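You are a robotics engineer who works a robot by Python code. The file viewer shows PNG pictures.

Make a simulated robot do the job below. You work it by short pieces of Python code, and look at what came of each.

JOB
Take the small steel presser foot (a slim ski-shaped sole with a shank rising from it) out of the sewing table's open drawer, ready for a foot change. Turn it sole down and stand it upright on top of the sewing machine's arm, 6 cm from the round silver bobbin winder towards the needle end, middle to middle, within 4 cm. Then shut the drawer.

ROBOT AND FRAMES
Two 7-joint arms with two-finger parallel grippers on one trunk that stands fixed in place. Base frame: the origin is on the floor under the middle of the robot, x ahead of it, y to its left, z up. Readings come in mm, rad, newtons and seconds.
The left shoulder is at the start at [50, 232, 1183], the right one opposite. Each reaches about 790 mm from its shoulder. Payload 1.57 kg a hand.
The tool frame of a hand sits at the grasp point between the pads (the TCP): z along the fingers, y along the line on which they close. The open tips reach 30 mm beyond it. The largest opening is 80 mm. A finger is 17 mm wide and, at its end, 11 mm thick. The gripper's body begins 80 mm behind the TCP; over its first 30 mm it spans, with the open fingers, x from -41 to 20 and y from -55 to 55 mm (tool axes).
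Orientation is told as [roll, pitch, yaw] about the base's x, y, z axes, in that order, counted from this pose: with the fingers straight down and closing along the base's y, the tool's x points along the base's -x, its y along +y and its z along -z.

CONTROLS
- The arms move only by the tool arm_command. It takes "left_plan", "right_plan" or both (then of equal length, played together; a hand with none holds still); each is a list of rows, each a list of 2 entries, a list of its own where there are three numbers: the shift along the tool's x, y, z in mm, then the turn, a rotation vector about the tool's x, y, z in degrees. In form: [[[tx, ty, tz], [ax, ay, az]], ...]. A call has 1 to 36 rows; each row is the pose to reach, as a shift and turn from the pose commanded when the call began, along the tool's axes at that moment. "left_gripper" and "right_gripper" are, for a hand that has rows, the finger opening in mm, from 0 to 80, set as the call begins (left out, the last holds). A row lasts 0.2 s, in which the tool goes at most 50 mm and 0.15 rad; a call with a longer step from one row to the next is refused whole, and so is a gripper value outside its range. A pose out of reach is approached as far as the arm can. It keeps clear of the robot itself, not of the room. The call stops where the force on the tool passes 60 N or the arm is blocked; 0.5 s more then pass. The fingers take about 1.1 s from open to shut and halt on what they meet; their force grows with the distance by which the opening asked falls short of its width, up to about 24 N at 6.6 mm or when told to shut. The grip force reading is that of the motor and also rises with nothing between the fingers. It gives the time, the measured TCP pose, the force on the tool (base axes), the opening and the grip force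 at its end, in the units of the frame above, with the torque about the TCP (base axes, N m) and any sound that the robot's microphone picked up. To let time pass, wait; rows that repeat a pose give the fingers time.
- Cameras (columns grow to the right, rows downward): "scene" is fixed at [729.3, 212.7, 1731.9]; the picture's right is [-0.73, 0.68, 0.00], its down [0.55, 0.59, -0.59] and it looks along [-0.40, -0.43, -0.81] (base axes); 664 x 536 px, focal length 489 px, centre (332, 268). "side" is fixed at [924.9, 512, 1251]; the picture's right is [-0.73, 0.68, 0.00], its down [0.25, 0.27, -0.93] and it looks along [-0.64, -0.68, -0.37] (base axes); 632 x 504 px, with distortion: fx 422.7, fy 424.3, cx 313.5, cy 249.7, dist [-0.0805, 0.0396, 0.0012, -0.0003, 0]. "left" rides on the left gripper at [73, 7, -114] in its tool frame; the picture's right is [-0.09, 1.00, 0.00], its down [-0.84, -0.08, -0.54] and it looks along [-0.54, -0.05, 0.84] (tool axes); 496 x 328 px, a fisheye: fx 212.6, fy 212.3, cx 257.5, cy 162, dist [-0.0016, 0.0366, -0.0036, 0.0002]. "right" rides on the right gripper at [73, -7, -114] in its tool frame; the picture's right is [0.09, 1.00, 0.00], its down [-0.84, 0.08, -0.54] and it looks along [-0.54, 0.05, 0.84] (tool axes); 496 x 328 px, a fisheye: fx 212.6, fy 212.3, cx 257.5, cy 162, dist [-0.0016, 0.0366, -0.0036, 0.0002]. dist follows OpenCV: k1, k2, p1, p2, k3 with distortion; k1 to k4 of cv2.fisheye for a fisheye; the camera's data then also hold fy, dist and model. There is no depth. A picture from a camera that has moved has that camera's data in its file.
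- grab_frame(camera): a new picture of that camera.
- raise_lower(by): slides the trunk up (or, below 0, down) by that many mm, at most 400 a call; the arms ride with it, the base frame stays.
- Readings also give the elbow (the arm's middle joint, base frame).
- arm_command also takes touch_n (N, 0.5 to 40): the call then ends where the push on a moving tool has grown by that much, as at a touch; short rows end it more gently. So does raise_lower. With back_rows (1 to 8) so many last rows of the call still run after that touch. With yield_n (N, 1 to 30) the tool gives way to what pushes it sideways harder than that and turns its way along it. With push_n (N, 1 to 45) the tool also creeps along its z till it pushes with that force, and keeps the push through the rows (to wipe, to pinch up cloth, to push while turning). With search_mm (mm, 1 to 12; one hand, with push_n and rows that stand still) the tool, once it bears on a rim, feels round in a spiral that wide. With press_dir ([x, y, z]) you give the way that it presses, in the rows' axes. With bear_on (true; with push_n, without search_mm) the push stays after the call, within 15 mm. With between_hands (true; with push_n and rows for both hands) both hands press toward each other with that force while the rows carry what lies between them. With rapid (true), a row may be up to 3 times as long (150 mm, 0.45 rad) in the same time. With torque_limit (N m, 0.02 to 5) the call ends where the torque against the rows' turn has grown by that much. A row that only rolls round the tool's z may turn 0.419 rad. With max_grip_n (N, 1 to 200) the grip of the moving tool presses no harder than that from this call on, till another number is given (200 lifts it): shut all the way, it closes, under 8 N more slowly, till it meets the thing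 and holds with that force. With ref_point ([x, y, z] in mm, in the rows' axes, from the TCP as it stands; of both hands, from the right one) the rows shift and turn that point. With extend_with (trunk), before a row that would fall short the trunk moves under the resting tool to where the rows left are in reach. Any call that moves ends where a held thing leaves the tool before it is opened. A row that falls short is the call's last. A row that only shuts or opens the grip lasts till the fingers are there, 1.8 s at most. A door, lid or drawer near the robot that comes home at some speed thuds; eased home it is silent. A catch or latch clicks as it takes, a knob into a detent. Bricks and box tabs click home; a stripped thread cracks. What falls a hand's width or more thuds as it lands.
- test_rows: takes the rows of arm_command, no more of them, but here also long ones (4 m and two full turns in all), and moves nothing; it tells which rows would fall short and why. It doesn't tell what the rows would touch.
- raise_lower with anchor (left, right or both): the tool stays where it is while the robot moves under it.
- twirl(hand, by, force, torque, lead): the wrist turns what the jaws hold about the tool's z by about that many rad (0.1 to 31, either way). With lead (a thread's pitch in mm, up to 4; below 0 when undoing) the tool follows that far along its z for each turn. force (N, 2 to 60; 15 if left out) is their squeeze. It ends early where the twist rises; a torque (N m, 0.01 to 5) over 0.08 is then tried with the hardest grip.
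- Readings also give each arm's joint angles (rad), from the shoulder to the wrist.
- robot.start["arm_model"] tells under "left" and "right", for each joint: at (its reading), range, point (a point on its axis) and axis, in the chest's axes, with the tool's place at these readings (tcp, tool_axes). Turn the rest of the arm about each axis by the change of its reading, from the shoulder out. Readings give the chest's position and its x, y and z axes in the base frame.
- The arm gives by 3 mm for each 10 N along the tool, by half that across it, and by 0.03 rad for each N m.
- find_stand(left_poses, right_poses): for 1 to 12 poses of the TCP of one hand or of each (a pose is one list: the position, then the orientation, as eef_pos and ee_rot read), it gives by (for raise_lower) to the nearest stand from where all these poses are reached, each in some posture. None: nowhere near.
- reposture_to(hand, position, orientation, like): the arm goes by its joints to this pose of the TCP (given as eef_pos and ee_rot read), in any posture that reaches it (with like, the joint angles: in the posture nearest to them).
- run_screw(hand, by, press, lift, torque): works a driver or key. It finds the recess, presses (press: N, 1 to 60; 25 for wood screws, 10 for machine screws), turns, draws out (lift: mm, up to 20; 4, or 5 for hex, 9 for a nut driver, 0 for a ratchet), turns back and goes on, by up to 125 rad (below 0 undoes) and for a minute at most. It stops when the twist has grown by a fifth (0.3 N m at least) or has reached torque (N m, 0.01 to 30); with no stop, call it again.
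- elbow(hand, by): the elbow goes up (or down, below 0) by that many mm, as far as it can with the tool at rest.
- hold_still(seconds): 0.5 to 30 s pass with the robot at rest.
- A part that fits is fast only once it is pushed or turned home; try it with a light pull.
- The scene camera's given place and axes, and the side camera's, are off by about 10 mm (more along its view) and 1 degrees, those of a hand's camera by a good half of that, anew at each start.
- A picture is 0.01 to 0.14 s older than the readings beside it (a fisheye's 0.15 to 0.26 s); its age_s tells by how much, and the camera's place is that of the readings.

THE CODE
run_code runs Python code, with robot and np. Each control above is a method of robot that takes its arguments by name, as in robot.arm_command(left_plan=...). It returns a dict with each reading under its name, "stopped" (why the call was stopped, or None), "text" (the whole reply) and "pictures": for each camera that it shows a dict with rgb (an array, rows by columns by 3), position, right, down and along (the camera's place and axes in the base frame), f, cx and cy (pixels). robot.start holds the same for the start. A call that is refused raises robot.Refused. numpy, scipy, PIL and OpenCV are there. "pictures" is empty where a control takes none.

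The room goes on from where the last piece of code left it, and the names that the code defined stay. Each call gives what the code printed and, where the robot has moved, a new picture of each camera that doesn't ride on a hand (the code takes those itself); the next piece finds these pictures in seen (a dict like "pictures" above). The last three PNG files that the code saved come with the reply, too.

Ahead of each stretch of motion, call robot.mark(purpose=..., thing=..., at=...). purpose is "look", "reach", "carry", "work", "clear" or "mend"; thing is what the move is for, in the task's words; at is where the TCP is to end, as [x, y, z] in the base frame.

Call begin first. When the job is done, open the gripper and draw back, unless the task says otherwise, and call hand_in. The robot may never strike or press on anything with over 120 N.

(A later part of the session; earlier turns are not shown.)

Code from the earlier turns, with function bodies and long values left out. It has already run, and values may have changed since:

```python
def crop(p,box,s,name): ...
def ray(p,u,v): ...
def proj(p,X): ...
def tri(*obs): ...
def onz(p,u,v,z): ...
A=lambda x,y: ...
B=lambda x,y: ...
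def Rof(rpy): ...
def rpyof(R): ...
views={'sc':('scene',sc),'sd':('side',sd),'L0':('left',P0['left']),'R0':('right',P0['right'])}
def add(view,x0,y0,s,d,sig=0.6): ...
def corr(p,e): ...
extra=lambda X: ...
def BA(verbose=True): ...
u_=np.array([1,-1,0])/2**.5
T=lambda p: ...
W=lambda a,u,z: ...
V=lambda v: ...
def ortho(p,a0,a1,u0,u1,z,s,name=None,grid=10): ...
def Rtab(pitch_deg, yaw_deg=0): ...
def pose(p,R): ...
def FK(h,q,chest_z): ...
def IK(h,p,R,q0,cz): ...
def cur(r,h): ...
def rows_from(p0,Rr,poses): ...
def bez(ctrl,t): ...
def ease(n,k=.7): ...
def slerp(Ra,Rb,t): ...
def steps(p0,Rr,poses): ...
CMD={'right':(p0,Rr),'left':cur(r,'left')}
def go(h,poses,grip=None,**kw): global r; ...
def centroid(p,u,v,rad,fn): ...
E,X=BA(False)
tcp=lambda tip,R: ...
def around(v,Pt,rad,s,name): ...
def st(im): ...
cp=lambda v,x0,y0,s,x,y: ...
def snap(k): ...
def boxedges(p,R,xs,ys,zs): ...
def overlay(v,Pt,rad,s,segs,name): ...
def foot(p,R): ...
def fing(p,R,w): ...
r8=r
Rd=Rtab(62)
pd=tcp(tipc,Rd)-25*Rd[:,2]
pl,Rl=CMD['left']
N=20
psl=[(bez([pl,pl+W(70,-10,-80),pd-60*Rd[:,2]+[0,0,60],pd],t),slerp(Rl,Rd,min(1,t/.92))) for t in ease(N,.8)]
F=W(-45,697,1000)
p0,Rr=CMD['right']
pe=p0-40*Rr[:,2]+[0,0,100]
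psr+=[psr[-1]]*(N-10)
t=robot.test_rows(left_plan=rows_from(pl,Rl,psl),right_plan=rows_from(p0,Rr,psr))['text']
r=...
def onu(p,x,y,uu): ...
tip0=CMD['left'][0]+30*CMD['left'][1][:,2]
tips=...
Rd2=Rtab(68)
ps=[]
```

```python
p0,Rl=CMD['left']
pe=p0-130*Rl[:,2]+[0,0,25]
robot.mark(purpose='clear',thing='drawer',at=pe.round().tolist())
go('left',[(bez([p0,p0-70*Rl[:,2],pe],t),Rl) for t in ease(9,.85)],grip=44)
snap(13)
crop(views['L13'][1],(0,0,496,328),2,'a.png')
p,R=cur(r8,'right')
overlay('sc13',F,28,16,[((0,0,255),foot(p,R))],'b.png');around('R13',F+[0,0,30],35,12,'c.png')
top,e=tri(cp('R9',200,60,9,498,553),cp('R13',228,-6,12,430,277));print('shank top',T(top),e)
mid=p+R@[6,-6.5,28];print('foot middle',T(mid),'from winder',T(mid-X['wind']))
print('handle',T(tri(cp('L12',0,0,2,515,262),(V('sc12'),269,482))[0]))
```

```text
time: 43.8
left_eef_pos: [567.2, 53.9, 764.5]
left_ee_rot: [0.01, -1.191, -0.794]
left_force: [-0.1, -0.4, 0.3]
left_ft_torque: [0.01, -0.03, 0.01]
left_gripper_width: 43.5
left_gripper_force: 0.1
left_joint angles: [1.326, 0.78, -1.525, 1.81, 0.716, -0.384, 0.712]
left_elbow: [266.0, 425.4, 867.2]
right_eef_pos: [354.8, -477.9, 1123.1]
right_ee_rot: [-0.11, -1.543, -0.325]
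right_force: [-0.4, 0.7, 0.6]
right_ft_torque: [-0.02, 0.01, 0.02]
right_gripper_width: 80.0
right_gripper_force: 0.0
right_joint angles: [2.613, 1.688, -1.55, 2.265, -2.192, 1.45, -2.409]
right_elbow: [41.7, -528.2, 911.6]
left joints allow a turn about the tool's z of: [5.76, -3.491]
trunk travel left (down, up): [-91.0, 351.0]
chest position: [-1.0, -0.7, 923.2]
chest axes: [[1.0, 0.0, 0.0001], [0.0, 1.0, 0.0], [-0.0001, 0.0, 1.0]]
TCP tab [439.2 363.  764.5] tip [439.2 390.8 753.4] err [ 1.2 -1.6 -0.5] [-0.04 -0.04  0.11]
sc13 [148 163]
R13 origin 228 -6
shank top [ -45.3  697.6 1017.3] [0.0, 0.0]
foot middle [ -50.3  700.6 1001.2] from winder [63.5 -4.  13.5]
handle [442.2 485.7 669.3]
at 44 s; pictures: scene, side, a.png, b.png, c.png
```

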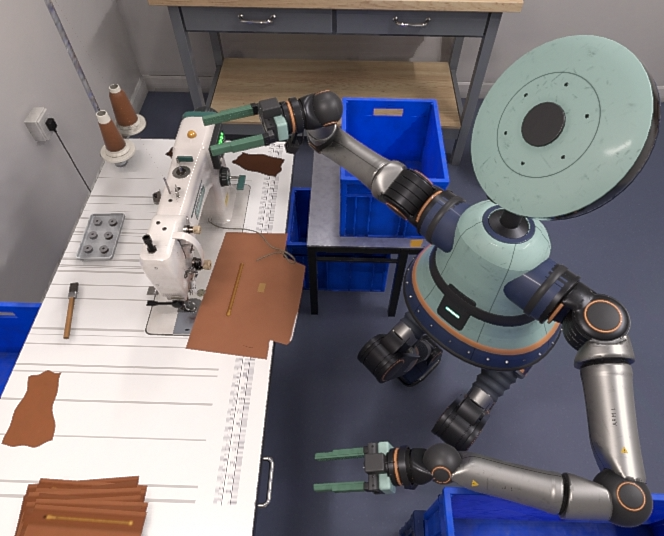

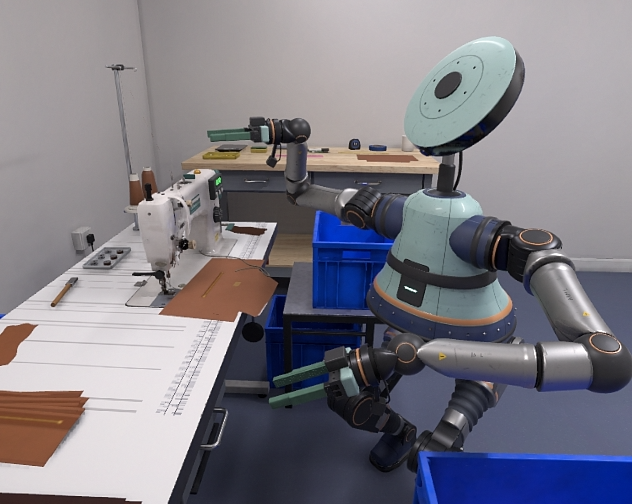

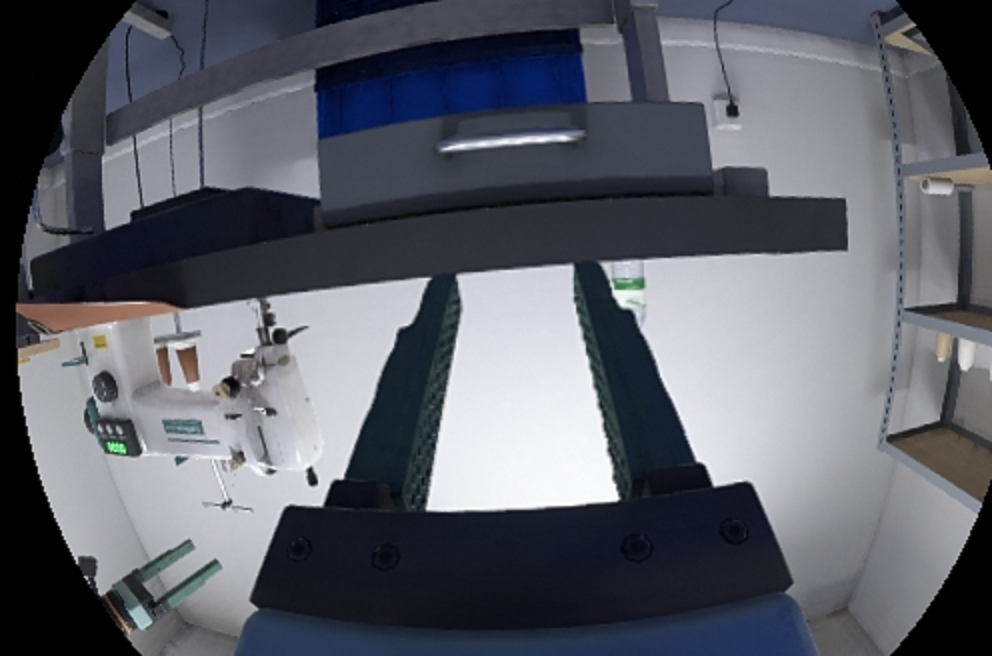

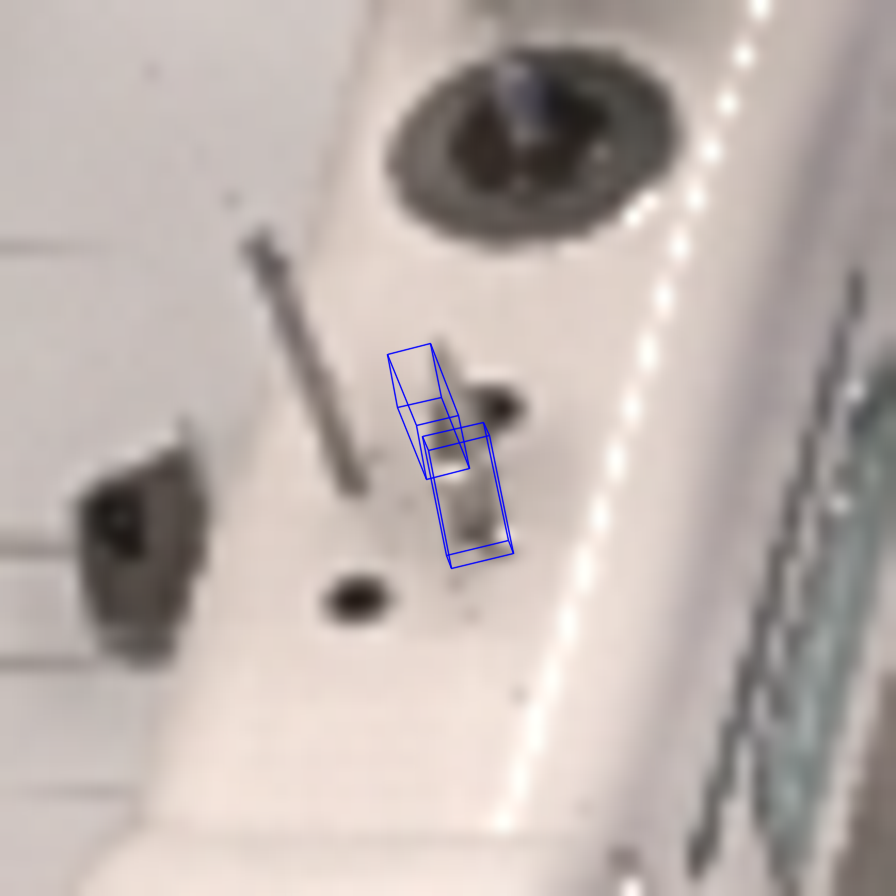

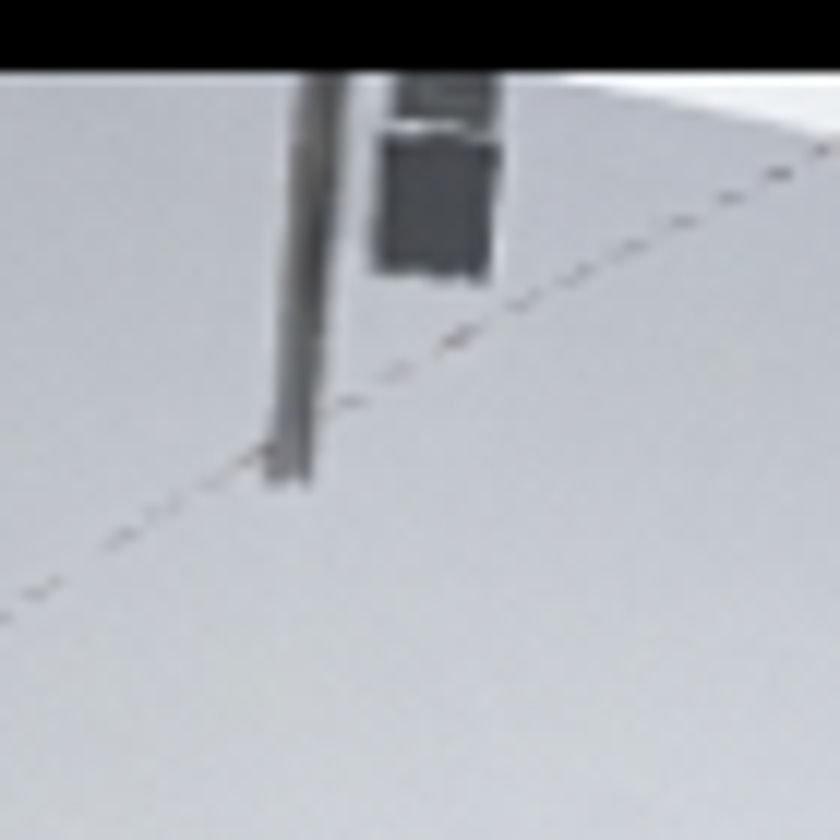

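Request:
hand_in()

```text
Handed in.
```

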